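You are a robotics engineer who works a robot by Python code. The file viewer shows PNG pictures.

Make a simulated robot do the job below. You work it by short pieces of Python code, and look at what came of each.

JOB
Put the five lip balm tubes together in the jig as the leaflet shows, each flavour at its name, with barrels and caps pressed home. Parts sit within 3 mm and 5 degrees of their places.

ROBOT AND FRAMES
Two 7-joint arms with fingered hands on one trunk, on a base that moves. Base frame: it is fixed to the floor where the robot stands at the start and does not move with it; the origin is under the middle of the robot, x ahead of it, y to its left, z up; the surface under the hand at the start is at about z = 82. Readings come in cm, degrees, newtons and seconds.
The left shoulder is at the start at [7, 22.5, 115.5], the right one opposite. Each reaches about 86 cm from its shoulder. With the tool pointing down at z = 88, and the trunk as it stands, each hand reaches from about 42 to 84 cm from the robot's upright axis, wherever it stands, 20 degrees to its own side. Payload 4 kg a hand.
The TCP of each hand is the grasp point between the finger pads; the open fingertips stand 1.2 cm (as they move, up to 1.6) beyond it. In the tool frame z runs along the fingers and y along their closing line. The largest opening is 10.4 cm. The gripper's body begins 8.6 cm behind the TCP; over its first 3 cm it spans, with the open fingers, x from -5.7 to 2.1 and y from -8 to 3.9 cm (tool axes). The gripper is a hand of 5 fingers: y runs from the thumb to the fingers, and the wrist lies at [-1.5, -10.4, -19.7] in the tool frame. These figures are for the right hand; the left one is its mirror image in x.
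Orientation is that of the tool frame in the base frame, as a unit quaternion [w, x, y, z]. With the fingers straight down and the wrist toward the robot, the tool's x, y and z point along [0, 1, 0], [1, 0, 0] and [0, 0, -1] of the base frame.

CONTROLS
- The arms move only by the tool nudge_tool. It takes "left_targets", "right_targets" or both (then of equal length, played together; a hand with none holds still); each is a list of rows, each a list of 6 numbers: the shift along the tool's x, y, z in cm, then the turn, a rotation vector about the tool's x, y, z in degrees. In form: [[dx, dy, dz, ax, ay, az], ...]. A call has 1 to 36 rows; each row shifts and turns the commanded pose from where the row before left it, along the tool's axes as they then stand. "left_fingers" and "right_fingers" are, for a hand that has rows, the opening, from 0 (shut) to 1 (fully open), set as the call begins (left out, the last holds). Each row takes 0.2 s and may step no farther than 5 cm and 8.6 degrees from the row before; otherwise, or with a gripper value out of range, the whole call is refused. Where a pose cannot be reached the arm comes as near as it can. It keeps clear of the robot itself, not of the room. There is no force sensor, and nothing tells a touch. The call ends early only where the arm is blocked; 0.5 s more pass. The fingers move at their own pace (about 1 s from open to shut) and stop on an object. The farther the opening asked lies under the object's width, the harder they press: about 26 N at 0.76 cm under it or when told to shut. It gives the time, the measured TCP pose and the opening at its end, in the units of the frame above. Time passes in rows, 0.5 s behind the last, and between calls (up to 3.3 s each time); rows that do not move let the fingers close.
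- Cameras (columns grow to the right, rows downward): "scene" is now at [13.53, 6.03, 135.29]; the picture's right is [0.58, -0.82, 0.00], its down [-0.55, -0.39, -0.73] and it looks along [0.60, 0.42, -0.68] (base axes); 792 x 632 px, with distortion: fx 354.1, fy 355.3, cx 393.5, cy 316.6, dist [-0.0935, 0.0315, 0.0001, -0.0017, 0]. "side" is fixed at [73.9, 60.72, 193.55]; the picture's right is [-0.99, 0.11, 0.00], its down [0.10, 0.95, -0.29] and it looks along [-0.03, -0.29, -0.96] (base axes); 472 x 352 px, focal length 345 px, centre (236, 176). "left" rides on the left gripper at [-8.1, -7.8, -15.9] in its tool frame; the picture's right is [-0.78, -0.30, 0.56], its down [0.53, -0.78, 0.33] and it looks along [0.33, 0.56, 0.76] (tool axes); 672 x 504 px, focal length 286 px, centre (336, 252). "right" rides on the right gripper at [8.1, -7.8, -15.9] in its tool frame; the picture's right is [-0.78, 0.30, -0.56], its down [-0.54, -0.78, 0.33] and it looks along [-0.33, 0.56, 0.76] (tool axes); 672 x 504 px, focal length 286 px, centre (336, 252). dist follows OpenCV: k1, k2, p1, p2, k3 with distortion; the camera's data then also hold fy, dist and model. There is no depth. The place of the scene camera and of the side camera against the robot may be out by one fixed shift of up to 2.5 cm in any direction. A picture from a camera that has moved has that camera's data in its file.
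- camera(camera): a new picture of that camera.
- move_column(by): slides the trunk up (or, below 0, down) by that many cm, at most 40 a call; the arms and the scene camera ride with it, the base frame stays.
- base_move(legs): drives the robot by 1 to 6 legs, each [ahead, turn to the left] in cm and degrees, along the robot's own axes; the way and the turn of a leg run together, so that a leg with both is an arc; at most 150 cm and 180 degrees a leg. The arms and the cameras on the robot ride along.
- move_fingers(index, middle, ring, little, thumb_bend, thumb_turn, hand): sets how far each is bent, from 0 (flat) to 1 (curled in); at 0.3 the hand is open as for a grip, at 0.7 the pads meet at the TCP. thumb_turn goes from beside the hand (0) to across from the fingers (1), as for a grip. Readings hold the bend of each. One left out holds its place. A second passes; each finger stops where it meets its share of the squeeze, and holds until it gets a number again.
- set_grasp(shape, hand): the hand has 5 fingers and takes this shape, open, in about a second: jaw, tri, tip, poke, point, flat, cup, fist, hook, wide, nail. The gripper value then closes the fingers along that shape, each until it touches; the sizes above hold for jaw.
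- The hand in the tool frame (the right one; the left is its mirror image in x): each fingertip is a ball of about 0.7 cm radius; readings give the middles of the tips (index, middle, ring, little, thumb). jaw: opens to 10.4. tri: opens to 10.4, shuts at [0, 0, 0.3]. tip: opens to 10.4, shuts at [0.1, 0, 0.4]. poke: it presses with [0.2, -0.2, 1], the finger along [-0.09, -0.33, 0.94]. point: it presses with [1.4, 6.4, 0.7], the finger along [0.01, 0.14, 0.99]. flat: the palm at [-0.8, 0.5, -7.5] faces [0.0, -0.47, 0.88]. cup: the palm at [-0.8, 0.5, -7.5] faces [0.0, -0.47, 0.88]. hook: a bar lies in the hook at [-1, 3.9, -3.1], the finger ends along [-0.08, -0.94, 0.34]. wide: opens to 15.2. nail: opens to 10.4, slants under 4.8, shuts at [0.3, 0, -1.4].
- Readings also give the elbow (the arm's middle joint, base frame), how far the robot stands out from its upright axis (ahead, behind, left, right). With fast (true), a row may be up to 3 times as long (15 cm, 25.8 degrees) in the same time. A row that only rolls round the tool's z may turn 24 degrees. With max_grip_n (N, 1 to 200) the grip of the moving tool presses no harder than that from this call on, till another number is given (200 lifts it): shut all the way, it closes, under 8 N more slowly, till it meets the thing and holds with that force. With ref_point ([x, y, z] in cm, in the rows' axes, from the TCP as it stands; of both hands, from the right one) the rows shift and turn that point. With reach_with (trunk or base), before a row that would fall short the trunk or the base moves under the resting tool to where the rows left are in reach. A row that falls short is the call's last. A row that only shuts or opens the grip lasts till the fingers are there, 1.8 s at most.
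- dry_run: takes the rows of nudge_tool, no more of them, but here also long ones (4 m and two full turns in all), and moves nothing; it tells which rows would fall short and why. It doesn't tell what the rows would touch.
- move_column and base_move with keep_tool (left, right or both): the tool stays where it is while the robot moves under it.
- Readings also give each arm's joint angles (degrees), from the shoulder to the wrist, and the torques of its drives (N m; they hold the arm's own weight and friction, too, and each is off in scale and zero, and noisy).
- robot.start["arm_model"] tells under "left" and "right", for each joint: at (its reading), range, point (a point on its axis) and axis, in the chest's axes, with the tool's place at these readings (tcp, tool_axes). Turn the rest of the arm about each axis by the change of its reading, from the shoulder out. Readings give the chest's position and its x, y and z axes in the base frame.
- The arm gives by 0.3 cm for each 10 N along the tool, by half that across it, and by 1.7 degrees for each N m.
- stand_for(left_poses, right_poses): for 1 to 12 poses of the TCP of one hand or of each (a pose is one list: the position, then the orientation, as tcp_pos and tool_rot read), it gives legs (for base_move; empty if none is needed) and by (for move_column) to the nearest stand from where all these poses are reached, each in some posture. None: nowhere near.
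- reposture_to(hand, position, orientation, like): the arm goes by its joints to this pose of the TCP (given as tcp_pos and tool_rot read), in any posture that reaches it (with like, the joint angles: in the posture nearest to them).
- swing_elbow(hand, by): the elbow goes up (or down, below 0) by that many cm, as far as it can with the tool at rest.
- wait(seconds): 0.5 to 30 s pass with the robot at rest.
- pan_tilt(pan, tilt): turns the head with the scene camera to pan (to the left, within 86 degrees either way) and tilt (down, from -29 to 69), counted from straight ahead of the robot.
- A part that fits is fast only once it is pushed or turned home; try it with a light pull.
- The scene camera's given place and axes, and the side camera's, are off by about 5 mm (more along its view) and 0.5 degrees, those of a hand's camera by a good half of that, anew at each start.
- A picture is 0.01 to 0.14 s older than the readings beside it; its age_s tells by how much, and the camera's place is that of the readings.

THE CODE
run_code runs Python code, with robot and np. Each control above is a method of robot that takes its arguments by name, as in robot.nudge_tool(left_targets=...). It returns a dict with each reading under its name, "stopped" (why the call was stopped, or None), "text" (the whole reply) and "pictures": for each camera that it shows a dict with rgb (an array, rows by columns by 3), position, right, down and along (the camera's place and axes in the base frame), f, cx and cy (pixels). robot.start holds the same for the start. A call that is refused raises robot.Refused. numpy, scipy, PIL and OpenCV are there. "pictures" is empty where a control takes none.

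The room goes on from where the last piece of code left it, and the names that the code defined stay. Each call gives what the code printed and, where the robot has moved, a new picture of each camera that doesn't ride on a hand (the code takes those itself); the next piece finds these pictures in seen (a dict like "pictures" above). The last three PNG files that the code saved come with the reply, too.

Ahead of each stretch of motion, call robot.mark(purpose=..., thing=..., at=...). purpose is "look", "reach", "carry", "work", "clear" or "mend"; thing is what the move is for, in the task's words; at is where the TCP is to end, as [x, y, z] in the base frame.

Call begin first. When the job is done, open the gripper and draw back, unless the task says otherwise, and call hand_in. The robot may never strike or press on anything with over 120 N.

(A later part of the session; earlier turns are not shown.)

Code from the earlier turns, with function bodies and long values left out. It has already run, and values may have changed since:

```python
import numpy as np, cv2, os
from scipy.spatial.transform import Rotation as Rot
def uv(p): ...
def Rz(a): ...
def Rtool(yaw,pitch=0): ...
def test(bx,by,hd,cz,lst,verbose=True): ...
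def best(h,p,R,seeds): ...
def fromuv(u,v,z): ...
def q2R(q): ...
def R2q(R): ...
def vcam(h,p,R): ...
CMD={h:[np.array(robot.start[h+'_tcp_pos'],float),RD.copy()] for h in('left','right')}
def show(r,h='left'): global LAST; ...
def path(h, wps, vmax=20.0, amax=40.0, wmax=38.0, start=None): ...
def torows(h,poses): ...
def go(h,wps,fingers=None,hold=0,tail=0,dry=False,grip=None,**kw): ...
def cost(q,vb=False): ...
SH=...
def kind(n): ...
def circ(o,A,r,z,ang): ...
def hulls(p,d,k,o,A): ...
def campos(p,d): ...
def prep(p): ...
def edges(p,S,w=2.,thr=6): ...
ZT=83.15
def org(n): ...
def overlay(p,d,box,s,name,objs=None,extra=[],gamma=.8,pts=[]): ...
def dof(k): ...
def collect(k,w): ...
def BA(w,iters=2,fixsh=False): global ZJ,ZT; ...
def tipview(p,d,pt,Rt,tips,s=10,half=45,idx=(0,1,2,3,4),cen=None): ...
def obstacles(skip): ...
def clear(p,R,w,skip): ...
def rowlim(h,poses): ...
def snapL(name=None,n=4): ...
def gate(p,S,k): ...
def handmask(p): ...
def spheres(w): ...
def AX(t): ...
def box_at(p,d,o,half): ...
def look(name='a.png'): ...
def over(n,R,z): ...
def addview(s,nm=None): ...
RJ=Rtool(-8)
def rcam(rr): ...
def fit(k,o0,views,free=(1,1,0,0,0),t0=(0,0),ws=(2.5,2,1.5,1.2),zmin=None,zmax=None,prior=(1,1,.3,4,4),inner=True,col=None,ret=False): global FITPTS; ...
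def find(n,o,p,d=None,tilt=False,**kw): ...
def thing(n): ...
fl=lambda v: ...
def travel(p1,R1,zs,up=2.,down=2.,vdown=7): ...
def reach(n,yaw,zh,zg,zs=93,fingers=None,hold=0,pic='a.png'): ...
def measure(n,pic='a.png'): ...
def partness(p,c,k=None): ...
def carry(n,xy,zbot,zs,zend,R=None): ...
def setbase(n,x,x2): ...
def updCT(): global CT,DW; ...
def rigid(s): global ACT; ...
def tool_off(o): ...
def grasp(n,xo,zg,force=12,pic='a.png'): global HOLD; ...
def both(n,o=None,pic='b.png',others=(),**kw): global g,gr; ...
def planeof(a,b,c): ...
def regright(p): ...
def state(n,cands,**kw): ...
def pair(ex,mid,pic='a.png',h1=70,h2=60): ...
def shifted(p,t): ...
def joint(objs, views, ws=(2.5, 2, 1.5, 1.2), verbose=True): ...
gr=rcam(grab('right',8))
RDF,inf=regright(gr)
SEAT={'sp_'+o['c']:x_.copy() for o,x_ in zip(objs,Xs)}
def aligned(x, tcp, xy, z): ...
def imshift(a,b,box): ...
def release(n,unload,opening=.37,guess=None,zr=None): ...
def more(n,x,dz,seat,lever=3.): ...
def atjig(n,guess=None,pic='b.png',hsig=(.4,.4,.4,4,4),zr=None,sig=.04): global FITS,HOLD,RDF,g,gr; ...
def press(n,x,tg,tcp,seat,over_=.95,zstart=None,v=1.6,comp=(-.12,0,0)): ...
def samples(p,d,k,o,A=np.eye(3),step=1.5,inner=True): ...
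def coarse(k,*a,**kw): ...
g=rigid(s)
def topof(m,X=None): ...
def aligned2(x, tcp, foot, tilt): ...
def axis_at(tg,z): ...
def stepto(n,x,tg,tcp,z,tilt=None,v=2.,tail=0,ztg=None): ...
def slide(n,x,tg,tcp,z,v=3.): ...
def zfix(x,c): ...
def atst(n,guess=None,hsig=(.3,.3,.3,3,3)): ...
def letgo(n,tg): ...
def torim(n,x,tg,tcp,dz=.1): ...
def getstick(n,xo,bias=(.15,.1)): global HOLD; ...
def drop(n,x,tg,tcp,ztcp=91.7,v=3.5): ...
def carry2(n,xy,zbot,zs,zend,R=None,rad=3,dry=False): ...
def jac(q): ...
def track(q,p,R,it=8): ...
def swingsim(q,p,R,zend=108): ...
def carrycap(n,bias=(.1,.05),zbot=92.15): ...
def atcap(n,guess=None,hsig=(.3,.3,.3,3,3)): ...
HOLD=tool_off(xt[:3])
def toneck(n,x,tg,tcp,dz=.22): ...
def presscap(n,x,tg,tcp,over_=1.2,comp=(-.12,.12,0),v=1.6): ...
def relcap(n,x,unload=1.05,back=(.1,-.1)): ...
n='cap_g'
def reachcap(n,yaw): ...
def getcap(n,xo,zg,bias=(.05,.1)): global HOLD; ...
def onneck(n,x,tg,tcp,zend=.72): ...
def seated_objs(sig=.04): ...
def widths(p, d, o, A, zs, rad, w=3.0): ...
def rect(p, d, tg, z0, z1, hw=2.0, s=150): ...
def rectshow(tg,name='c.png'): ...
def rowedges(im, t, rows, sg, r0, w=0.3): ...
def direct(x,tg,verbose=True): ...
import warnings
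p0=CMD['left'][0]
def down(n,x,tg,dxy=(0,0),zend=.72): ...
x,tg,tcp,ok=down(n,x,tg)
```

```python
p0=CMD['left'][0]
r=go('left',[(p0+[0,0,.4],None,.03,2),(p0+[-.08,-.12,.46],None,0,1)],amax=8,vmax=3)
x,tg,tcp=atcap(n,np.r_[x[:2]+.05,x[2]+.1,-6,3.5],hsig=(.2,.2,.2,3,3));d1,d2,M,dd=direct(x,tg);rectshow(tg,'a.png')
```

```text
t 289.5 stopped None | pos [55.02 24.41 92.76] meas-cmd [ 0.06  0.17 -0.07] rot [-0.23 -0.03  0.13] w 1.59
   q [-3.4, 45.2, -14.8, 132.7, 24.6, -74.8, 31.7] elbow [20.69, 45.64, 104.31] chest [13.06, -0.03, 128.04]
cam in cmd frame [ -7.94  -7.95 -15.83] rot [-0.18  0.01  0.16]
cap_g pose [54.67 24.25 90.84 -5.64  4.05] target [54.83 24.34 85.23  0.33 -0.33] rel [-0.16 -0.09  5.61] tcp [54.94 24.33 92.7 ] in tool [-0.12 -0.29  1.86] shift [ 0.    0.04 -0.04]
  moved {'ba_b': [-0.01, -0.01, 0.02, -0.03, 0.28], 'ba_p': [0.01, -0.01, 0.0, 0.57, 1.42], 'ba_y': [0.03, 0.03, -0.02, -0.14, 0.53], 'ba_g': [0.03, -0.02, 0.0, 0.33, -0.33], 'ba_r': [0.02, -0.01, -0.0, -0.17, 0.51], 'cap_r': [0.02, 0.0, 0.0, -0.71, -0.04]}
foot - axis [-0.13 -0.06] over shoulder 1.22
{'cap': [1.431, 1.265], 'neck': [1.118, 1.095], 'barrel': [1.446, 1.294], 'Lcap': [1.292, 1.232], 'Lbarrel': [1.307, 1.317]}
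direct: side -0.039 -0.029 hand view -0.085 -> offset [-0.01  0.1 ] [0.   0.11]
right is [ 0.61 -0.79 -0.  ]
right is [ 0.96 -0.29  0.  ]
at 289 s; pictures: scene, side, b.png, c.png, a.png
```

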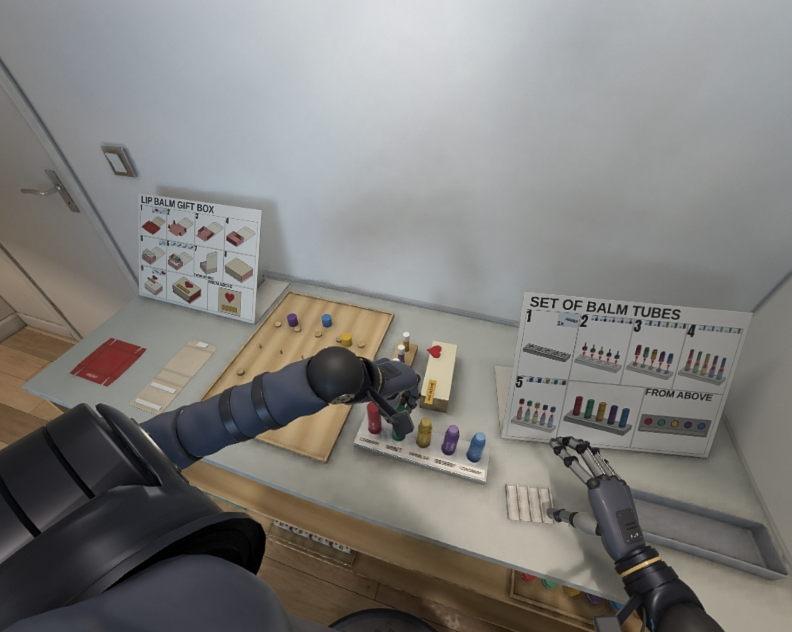

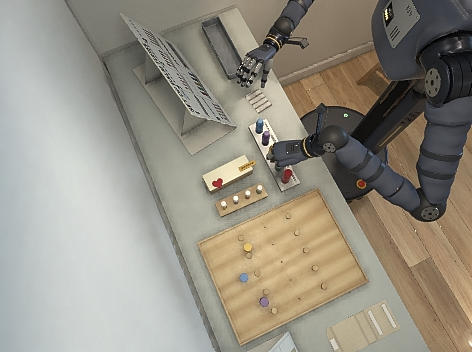

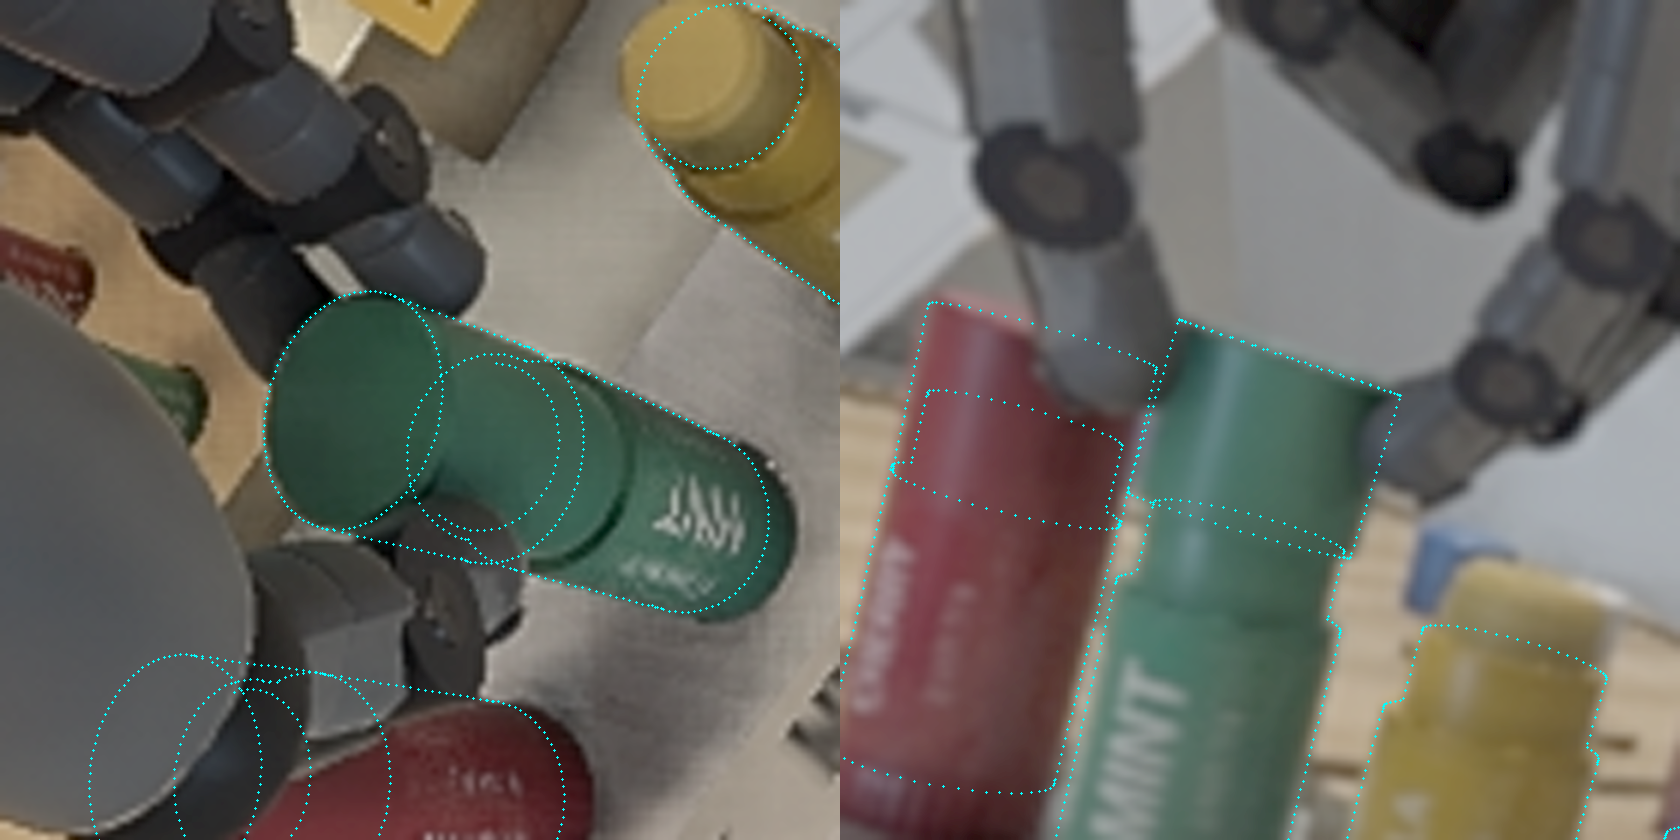

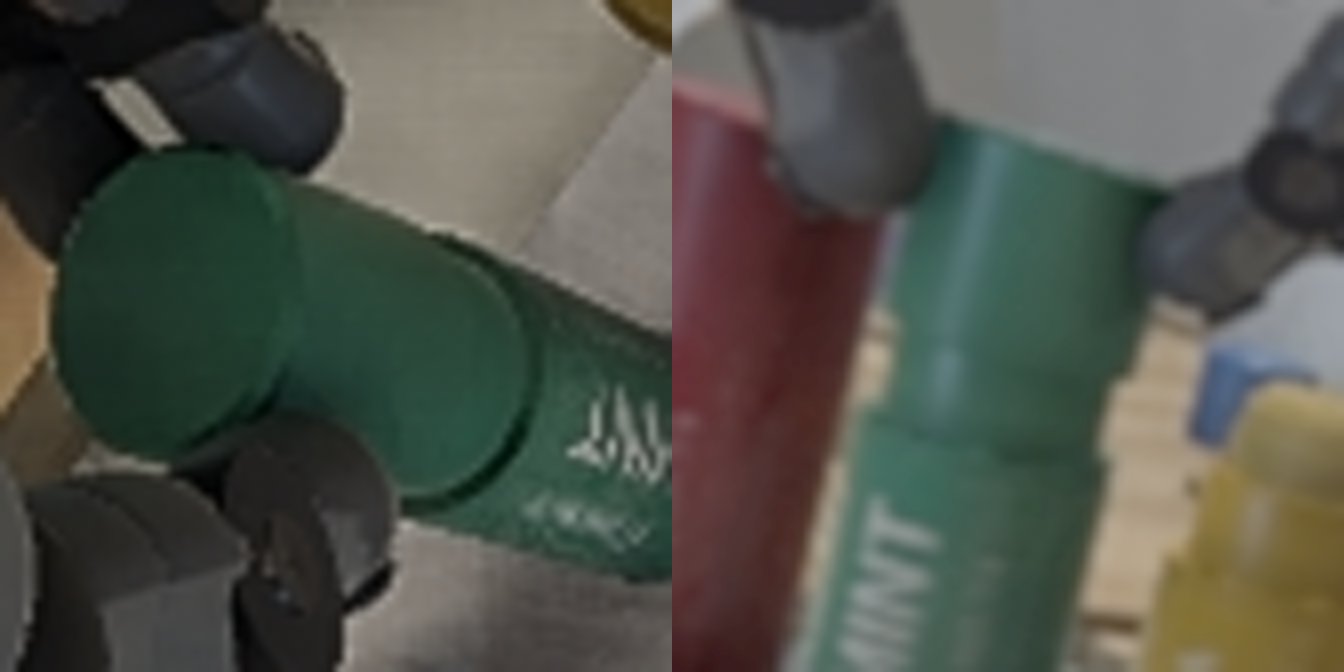

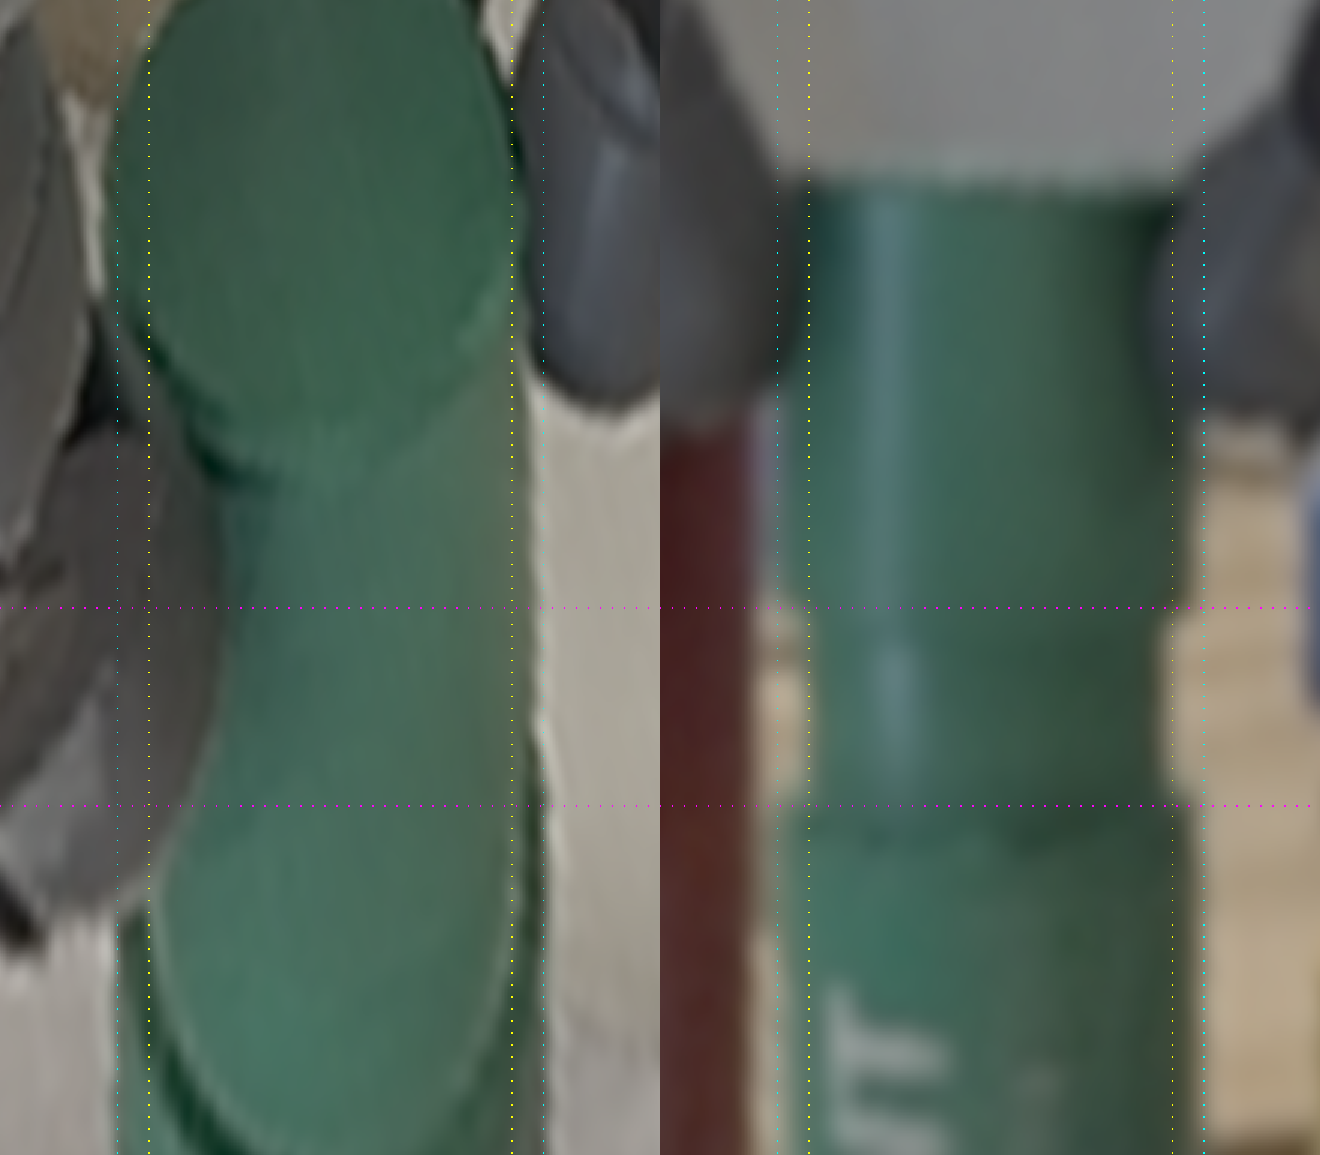

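```python
tl=np.array([-1.5,1.2]);f=x[:3]+[.04,.04,-.55]
p1,R1=aligned2(x,tcp,x[:3]+[0,0,-.3],(x[3:]*.6+tl*.4));p,R=aligned2(x,tcp,f,tl)
r=go('left',[(p1,R1,.05,1.),(p,R,0,1.)],amax=6,wmax=8,vmax=2)
x,tg,tcp=atcap(n,np.r_[f,tl],hsig=(.2,.2,.3,3,3))
```

```text
t 291.6 stopped None | pos [55.04 24.3  92.3 ] meas-cmd [0.13 0.15 0.01] rot [0.24 0.29 0.35] w 1.67
   q [-3.8, 43.7, -18.1, 133.7, 16.1, -75.6, 31.9] elbow [20.17, 44.78, 103.54] chest [13.13, -0.01, 128.03]
cam in cmd frame [ -7.99  -7.74 -15.89] rot [0.01 0.22 0.25]
cap_g pose [54.87 24.4  90.23 -1.47  1.11] target [54.85 24.37 85.23 -0.82  0.58] rel [0.02 0.03 5.  ] tcp [54.98 24.27 92.16] in tool [-0.04 -0.24  1.93] shift [ 0.02  0.08 -0.07]
  moved {'ba_b': [0.0, 0.01, 0.03, 0.17, 0.21], 'ba_p': [0.01, -0.01, 0.01, 0.45, 1.56], 'ba_y': [0.02, 0.02, -0.0, -0.24, 0.75], 'ba_g': [0.04, 0.02, -0.0, -0.82, 0.58], 'ba_r': [0.0, -0.03, -0.0, 0.26, 0.47], 'cap_r': [0.02, 0.01, 0.0, -0.77, -0.02]}
foot - axis [-0.03 -0.04] over shoulder 0.61
at 292 s; pictures: scene, side, b.png, c.png
```

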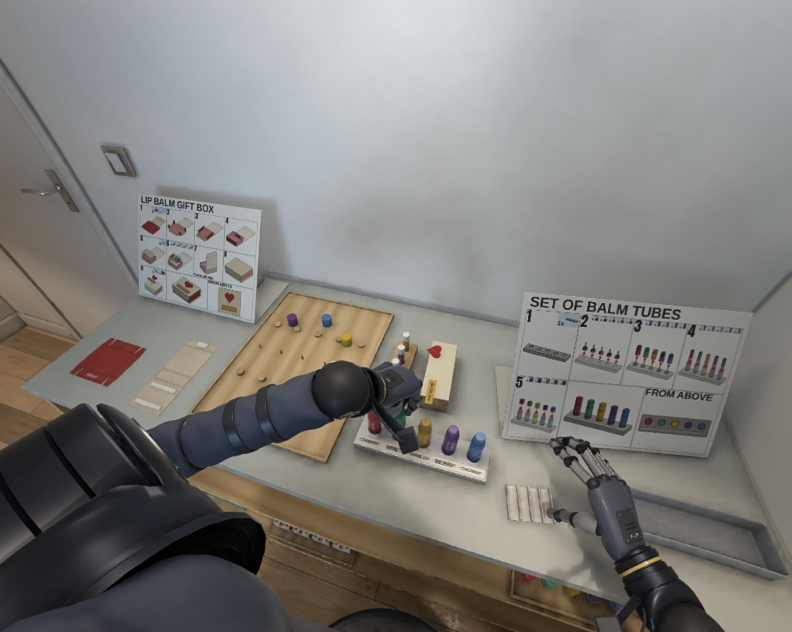

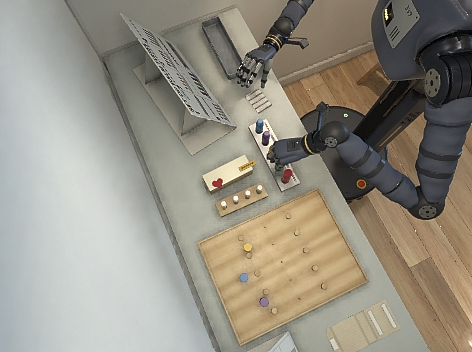

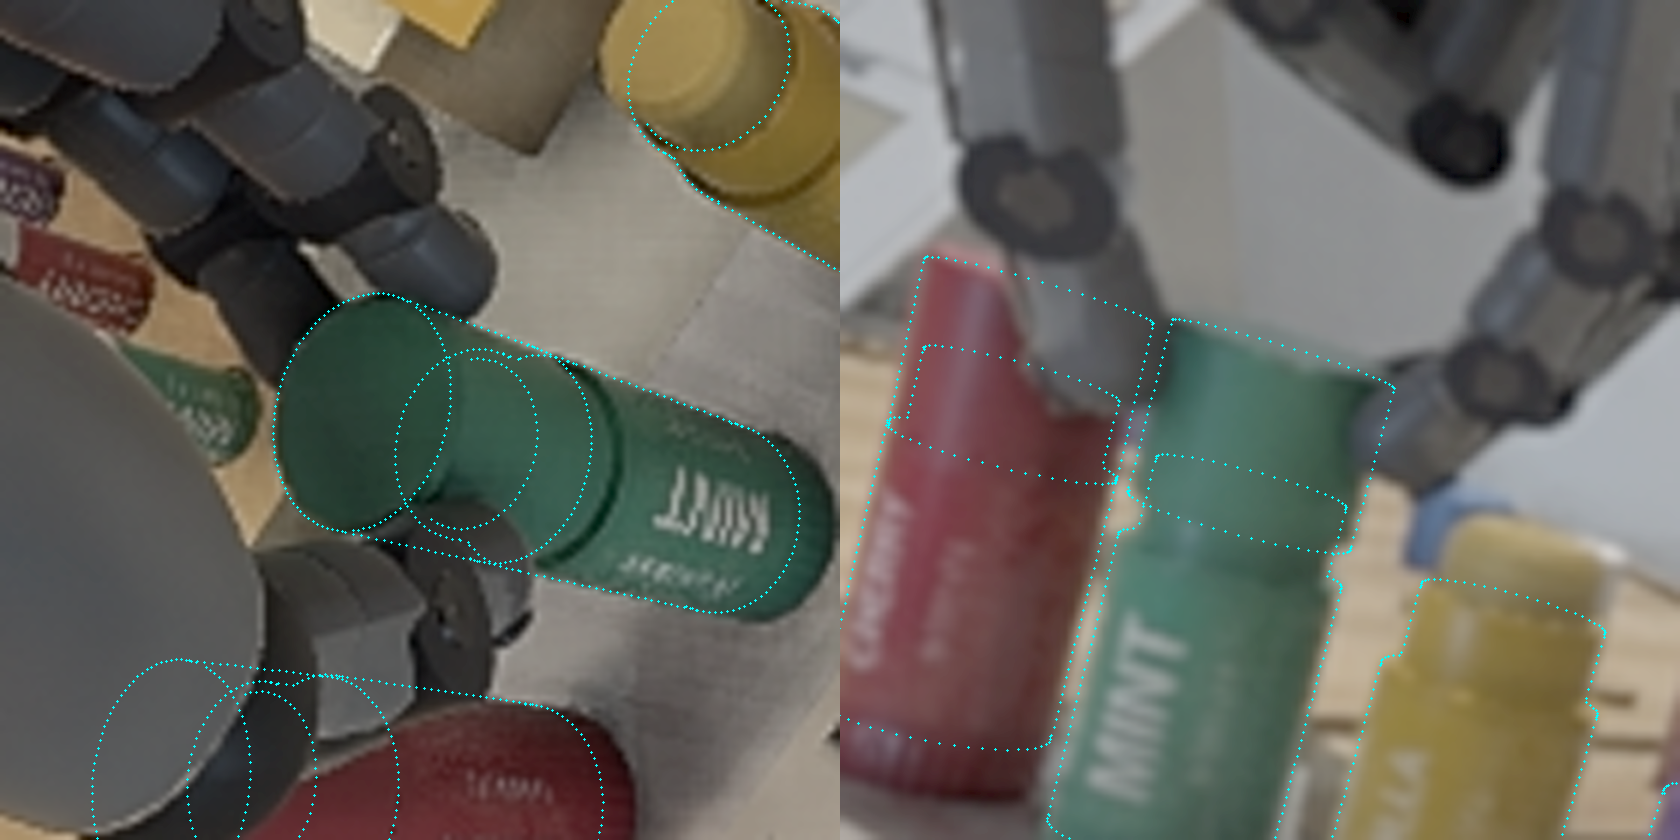

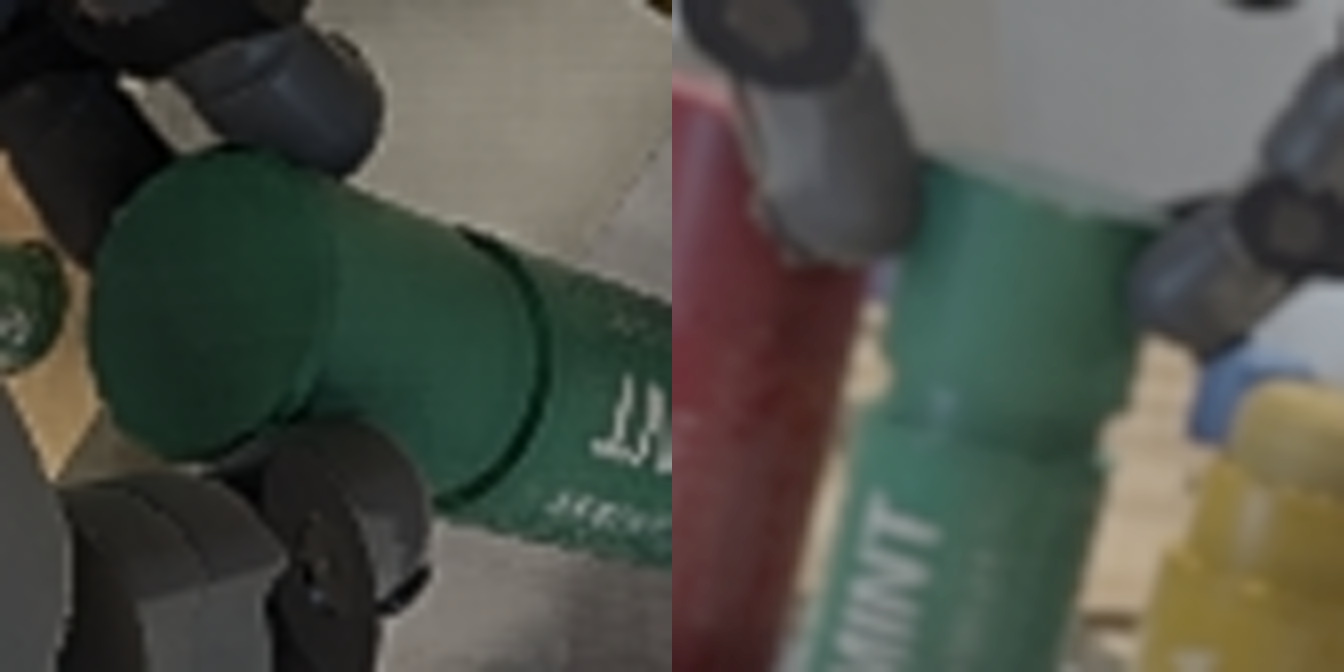

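```python
d1,d2,M,dd=direct(x,tg)
x,tg,tcp=presscap(n,x,tg,tcp,over_=1.2,comp=(-.13,.1,0))
```

```text
{'cap': [1.241, 1.29], 'neck': [1.116, 1.101], 'barrel': [1.42, 1.295], 'Lcap': [1.221, 1.284], 'Lbarrel': [1.296, 1.3]}
direct: side 0.059 -0.005 hand view -0.017 -> offset [0.09 0.1 ] [0.   0.02]
t 293.3 stopped None | pos [54.73 24.04 91.39] meas-cmd [-0.04 -0.2   0.91] rot [-0.08 -0.65 -0.02] w 1.47
   q [-5.7, 43.4, -18.5, 132.9, 13.6, -72.6, 32.1] elbow [19.39, 44.58, 103.38] chest [12.9, -0.1, 128.08]
torques [-0.65, 7.15, 0.63, -0.59, 0.33, -0.87, -0.16] [[-0.84, 1.24, 0.43], [1.2, 1.39, 0.32], [2.5, -0.45, -6.59], [3.71, -0.61, -6.99], [0.1, -1.72, 0.2]]
cam in cmd frame [ -8.2   -7.94 -16.76] rot [-0.13 -0.77 -0.05]
cap_g pose [54.83 24.37 89.55 -2.08  2.24] target [54.84 24.36 85.23 -0.84  0.44] rel [-0.01  0.    4.32] tcp [54.8  24.11 91.26] in tool [ 0.11 -0.14  1.72] shift [-0.03  0.03  0.25]
  moved {'ba_b': [-0.01, 0.0, 0.02, -0.04, 0.21], 'ba_p': [0.01, 0.0, 0.0, 0.48, 1.62], 'ba_y': [0.01, 0.04, -0.01, -0.28, 0.73], 'ba_g': [0.04, 0.01, -0.0, -0.84, 0.44], 'ba_r': [0.0, -0.05, -0.0, 0.28, 0.32], 'cap_r': [0.02, 0.02, 0.01, -0.59, 0.35]}
foot - axis [-0.04 -0.06] over shoulder -0.07
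at 293 s; pictures: scene, side, b.png, c.png
```

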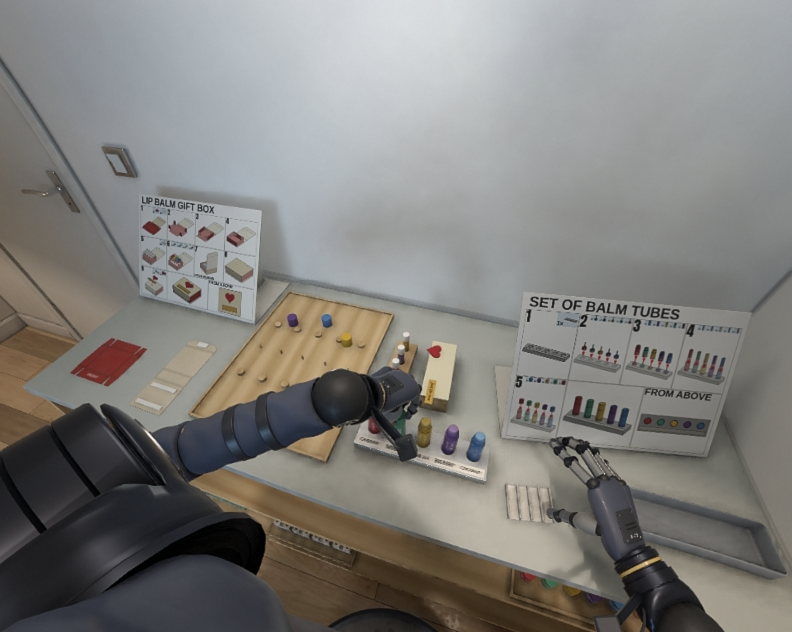

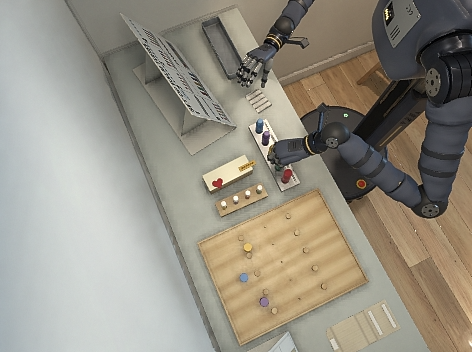

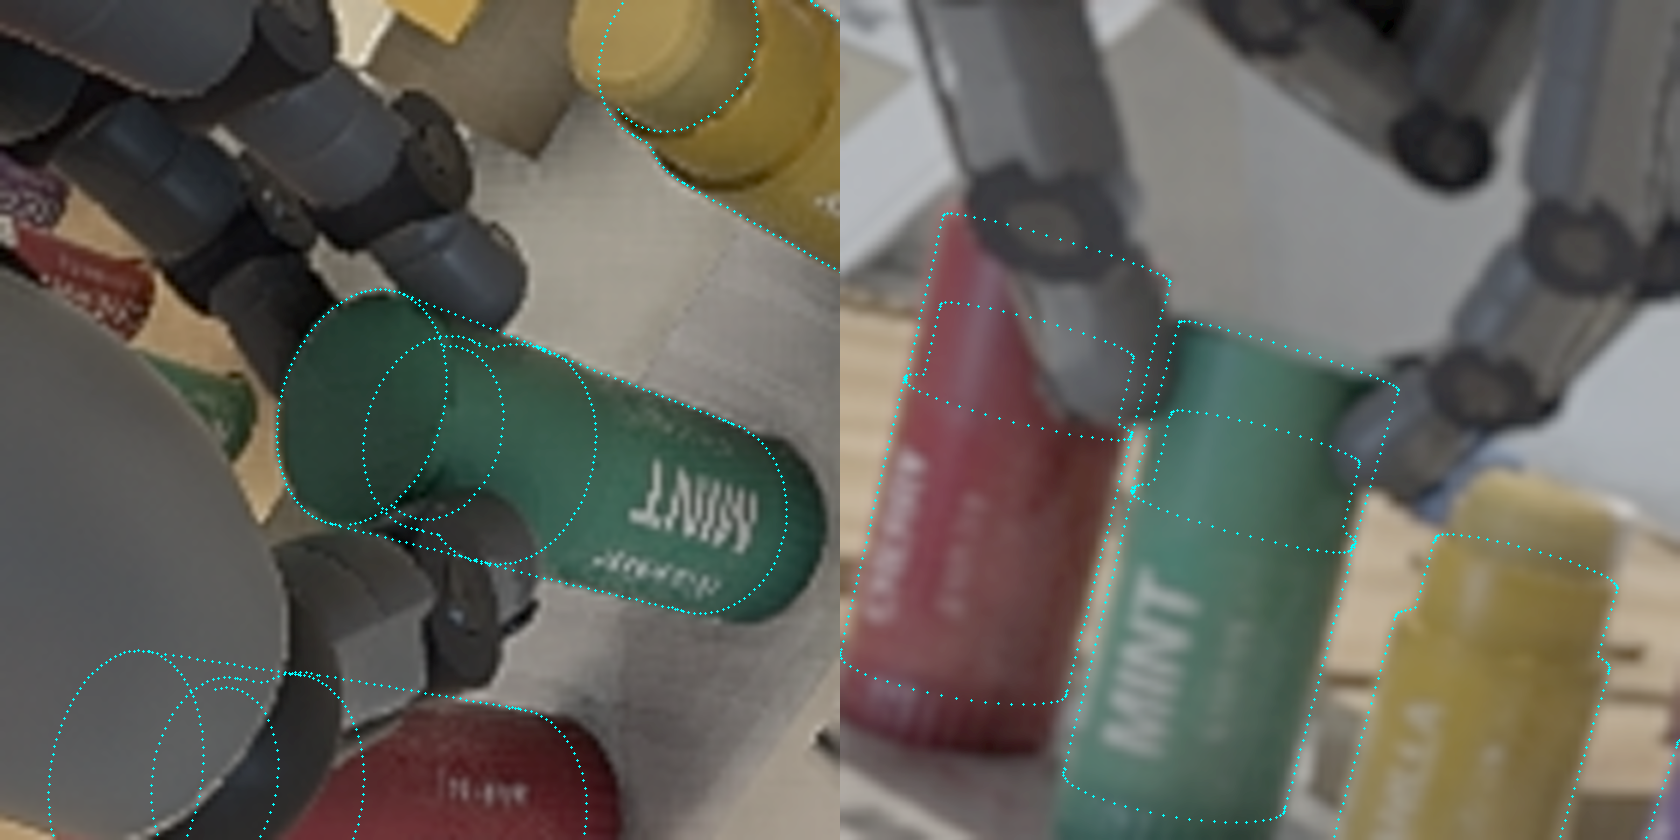

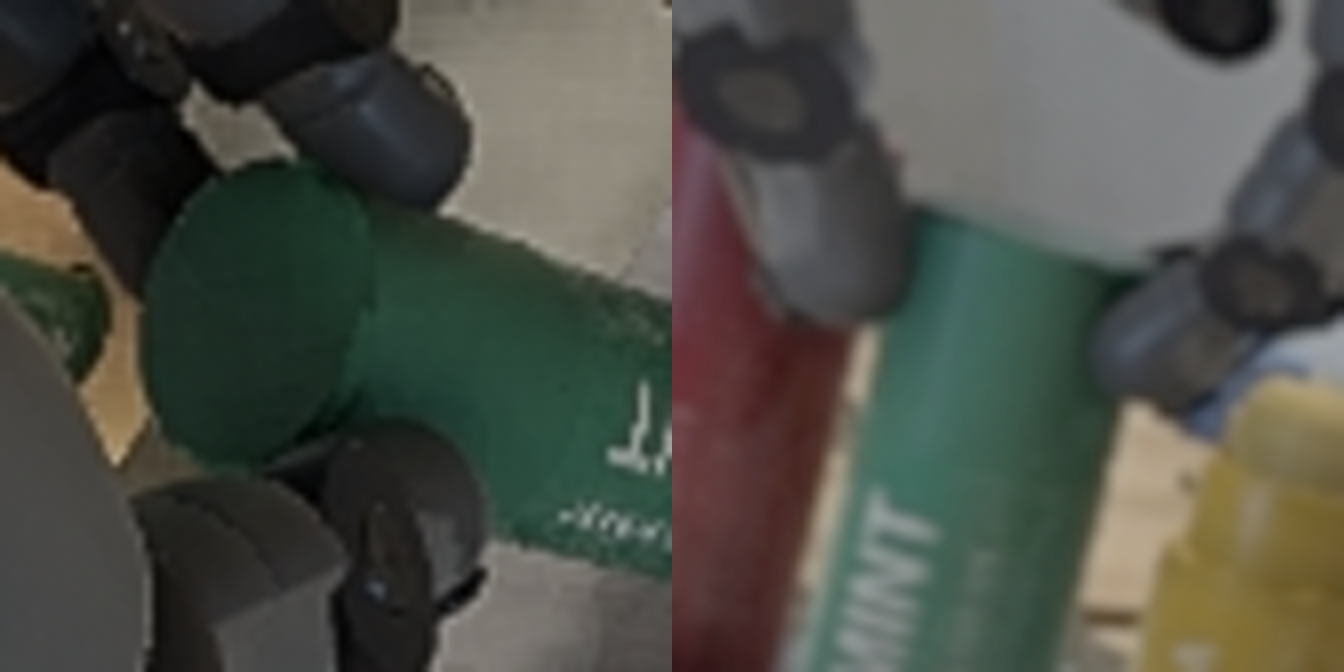

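```python
x,tg,tcp=relcap(n,np.r_[axis_at(tg,tg[2]+SH['aH']),tg[3:]],unload=.95)
assert abs(x[2]-tg[2]-SH['aH'])<.1
d1,d2,M,dd=direct(x,tg)
n='cap_y'
xo,sc_,s=reachcap(n,10)
```

```text
t 294.4 stopped None | pos [54.9  24.27 91.63] meas-cmd [0.03 0.13 0.2 ] rot [ 0.02 -0.26  0.16] w 1.28
   q [-5.2, 43.6, -18.3, 133.1, 14.5, -73.6, 32.0] elbow [19.81, 44.89, 103.51] chest [13.16, -0.06, 127.91]
t 295.9 stopped None | pos [54.96 24.29 91.38] meas-cmd [ 0.09  0.15 -0.05] rot [ 0.03 -0.1   0.17] w 3.99
   q [-5.2, 43.5, -18.4, 133.0, 14.4, -73.6, 32.0] elbow [20.13, 45.02, 103.45] chest [13.19, -0.03, 127.92]
cam in cmd frame [ -7.82  -7.96 -15.93] rot [ 0.15 -0.    0.31]
cap_g pose [54.84 24.39 89.57 -1.27  1.04] target [54.84 24.39 85.23 -0.62  0.62] rel [ 0.   -0.01  4.34] tcp [54.87 24.32 91.33] in tool [-0.1  -0.16  1.76] shift [ 0.04 -0.   -0.1 ]
  moved {'ba_b': [-0.0, 0.01, 0.02, 0.18, 0.08], 'ba_p': [0.01, -0.02, 0.0, 0.61, 1.5], 'ba_y': [0.01, 0.0, -0.01, -0.15, 0.73], 'ba_g': [0.03, 0.04, -0.0, -0.62, 0.62], 'ba_r': [0.03, -0.03, -0.0, 0.12, 0.61], 'cap_r': [-0.0, -0.0, -0.02, -0.79, 0.4]}
foot - axis [-0.05 -0.05] over shoulder -0.05
{'cap': [1.252, 1.27], 'barrel': [1.458, 1.289], 'Lcap': [1.304, 1.316], 'Lbarrel': [1.276, 1.298]}
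direct: side 0.094 -0.019 hand view 0.018 -> offset [0.12 0.08] [-0.04 -0.05]
t 298.9 stopped None | pos [68.52 49.86 87.78] meas-cmd [ 0.11  0.15 -0.02] rot [-0.16 -0.01 -0.02] w 3.97
   q [13.3, 50.6, -8.7, 82.3, 44.3, -55.3, 11.5] elbow [27.0, 47.84, 107.94] chest [13.2, -0.02, 127.92]
cam in cmd frame [ -7.74  -7.82 -15.9 ] rot [-0.2  -0.   -0.01]
cap_y found [68.47 49.71 83.09] shift [ 0.09 -0.03] [(198, 0.15)] 0.94 tool [-0.14 -0.01  4.65]
at 299 s; pictures: scene, side, b.png, c.png, a.png
```

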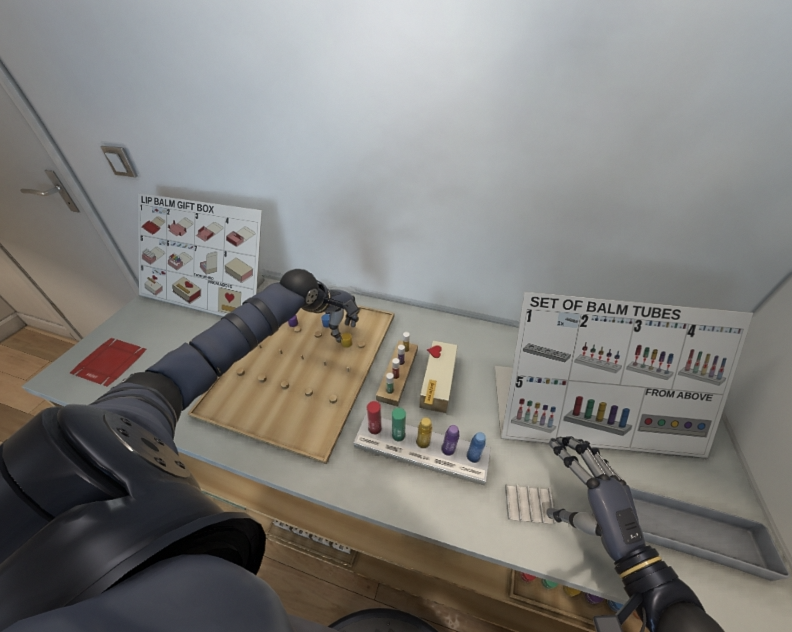

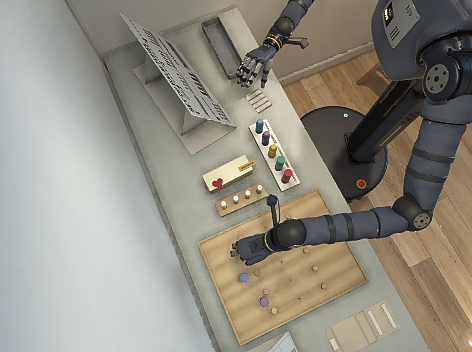

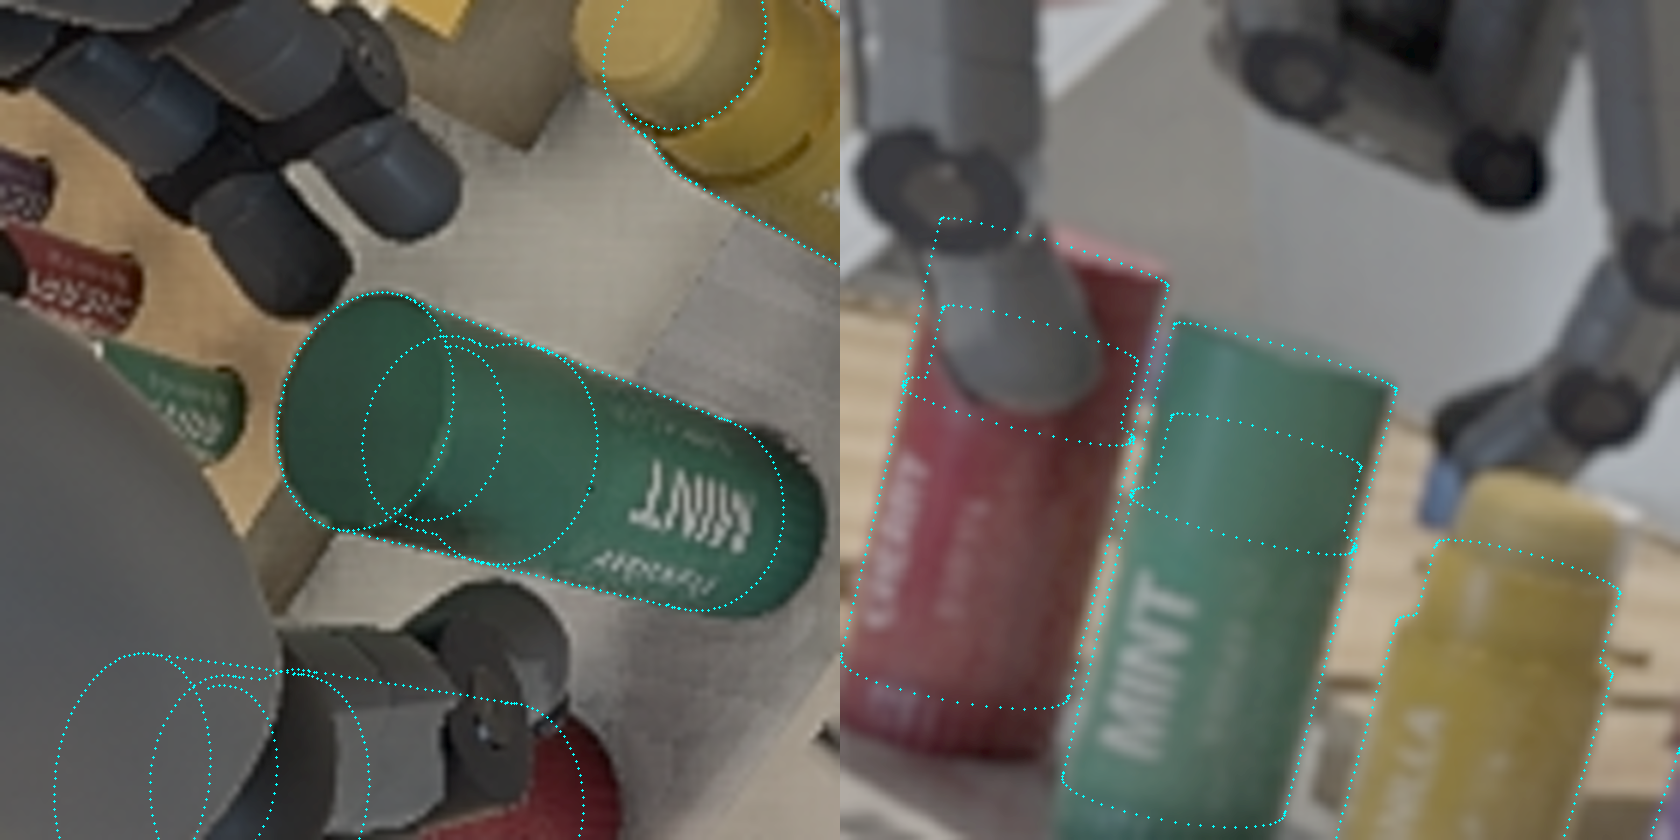

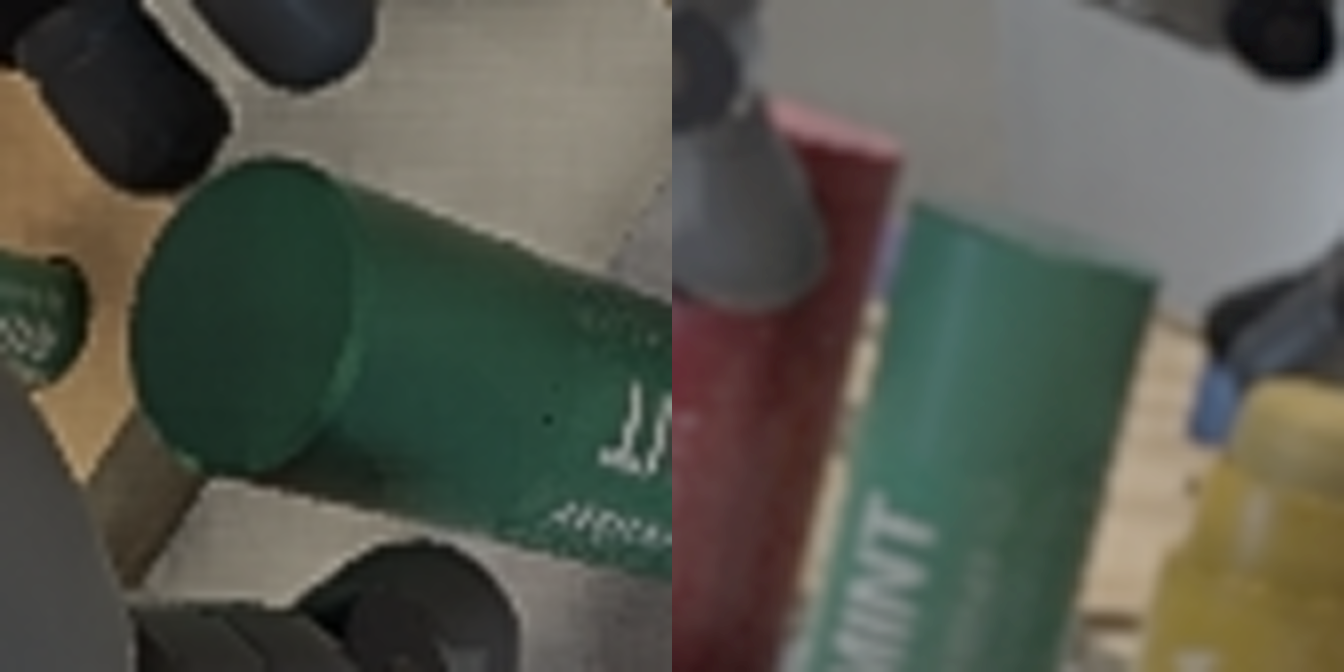

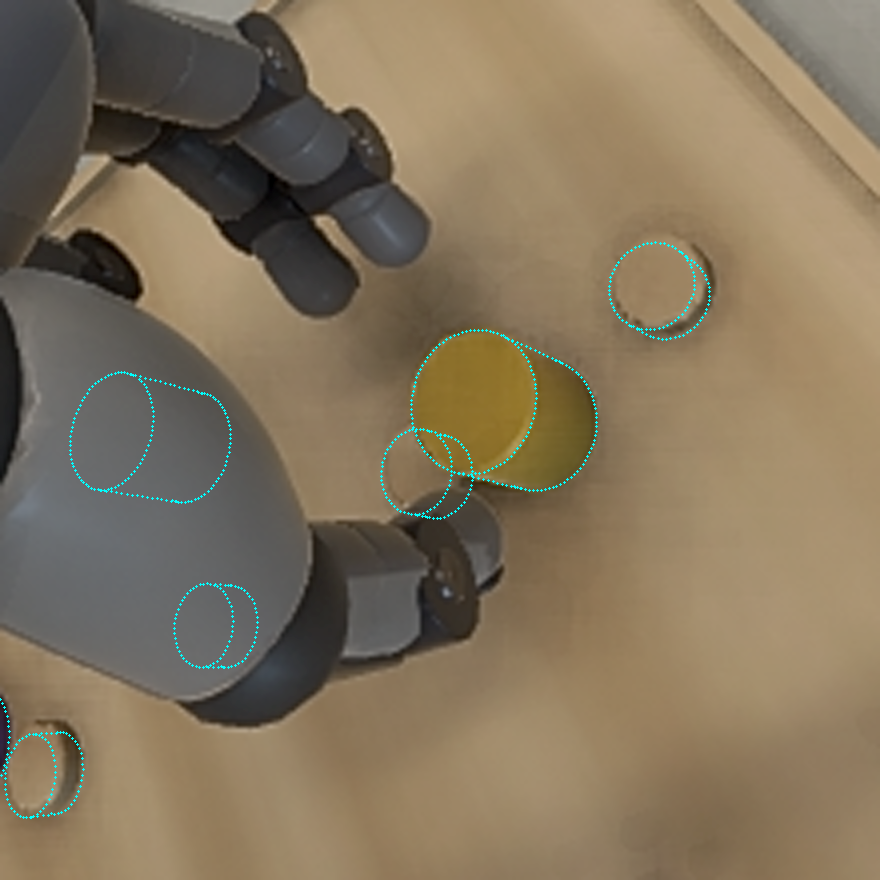

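```python
UH=np.array([.5,.87]);TH=9.;TILT=np.array([-UH[1],UH[0]])*TH;BIAS=np.array([-.04,-.05])
def carrycap(n,bias=(.1,.05),zbot=92.35):
    R=AX(TILT)@RJ
    tg=SEAT['ba_'+n[-1]];tgt=np.r_[axis_at(tg,zbot)[:2]+bias,zbot]-R@HOLD;p0=CMD['left'][0];zt=tgt[2]+1.3
    v0,v1=uv(p0)[1],uv(tgt)[1];f=np.clip((v0-19)/(v0-v1),.2,.85);pm=np.r_[(p0+(tgt-p0)*f)[:2],zt]
    w=[(p0+[0,0,1.5],None,0,6),(p0+[0,0,5.5],None,2.2,15),(pm,Rot.from_rotvec(f*Rot.from_matrix(R@CMD['left'][1].T).as_rotvec()).as_matrix()@CMD['left'][1],3),(np.r_[tgt[:2],zt],R,1.1),(tgt,R,0,3.5)]
    d=robot.dry_run(left_targets=torows('left',path('left',w)))['text'];assert 'every row' in d,d
    robot.mark(purpose='carry',thing=thing(n),at=fl([tgt[0],tgt[1],89.6+HOLD[2]]))
    r=go('left',w);assert not r['stopped']
def getcap(n,xo,zg,bias=(.1,.05)):
    global HOLD
    xt,sc_,w=grasp(n,xo,zg,force=9)
    assert 1.4<w<2.6 and np.abs(xt[3:]).max()<4.5,(w,xt)
    HOLD=tool_off(xt[:3])
    carrycap(n,bias)
    o=CMD['left'][0]+CMD['left'][1]@HOLD;s=look();g_=rigid(s);o=ACT[0]+ACT[1]@HOLD
    x,tg,tcp=atcap(n,np.r_[o,TILT]);return atcap(n,x)
x,tg,tcp=getcap(n,xo,ZT+2.05)
```

```text
t 300.1 stopped None | pos [68.56 49.52 85.06] meas-cmd [ 0.1  -0.02 -0.08] rot [-0.25  0.06 -0.02] w 3.97
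   q [13.2, 48.3, -9.9, 79.2, 42.8, -52.3, 10.6] elbow [27.07, 46.95, 106.81] chest [13.2, -0.02, 127.92]
t 301.4 stopped None | pos [68.58 49.54 85.11] meas-cmd [ 0.12  0.   -0.03] rot [-0.16 -0.01 -0.02] w 2.14
   q [13.2, 48.4, -9.9, 79.3, 42.8, -52.3, 10.6] elbow [27.07, 46.95, 106.81] chest [13.2, -0.03, 127.92]
cam in cmd frame [ -7.99  -7.78 -15.98] rot [-0.02  0.05  0.02]
cap_y held [ 0.24 -0.26  2.06] tilt [-0.06  0.07] [(183, 0.16)] 0.77 tips [[-0.89, 1.33, 0.41], [0.89, 1.59, 0.4], [-0.03, -2.3, 0.34]]
t 304.8 stopped None | pos [57.34 19.64 94.52] meas-cmd [0.25 0.02 0.12] rot [-0.23 -0.1   0.2 ] w 1.96
   q [9.8, 41.9, -21.4, 127.7, 34.3, -80.3, 36.1] elbow [26.18, 44.17, 103.67] chest [13.19, -0.03, 127.92]
cam in cmd frame [ -7.87  -7.59 -15.98] rot [-0.2  -0.16  0.32]
cam in cmd frame [ -7.87  -7.59 -15.98] rot [-0.2  -0.16  0.32]
cap_y pose [ 56.94  19.49  92.47 -11.27   3.42] target [56.52 19.54 85.18 -0.01  0.62] rel [ 0.42 -0.05  7.29] tcp [57.22 19.6  94.39] in tool [ 0.14 -0.15  1.93] shift [-0.1  -0.08 -0.  ]
  moved {'ba_b': [-0.03, -0.03, 0.02, 0.03, 0.2], 'ba_p': [-0.0, -0.03, 0.0, 0.66, 1.53], 'ba_y': [0.01, 0.0, -0.01, -0.01, 0.62], 'ba_g': [0.01, 0.01, -0.0, -0.8, 0.55], 'ba_r': [0.04, -0.02, -0.0, -0.29, 0.34], 'cap_r': [0.03, 0.04, -0.03, -0.23, 0.15], 'cap_g': [0.01, -0.01, -0.02, -1.76, 0.41]}
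foot - axis [ 0.34 -0.05] over shoulder 2.91
cam in cmd frame [ -7.87  -7.59 -15.98] rot [-0.2  -0.16  0.32]
cap_y pose [ 56.95  19.48  92.48 -11.57   3.15] target [56.52 19.54 85.18  0.02  0.58] rel [ 0.43 -0.06  7.3 ] tcp [57.22 19.6  94.39] in tool [ 0.13 -0.15  1.93] shift [-0.1  -0.08 -0.  ]
  moved {'ba_b': [-0.03, -0.02, 0.02, 0.09, 0.25], 'ba_p': [-0.0, -0.03, 0.0, 0.66, 1.46], 'ba_y': [0.01, 0.0, -0.01, 0.02, 0.58], 'ba_g': [0.01, 0.01, -0.0, -0.82, 0.59], 'ba_r': [0.04, -0.01, -0.0, -0.29, 0.34], 'cap_r': [0.03, 0.04, -0.03, -0.22, 0.09], 'cap_g': [0.01, -0.0, -0.03, -1.79, 0.42]}
foot - axis [ 0.35 -0.06] over shoulder 2.92
at 305 s; pictures: scene, side, a.png, b.png, c.png
```

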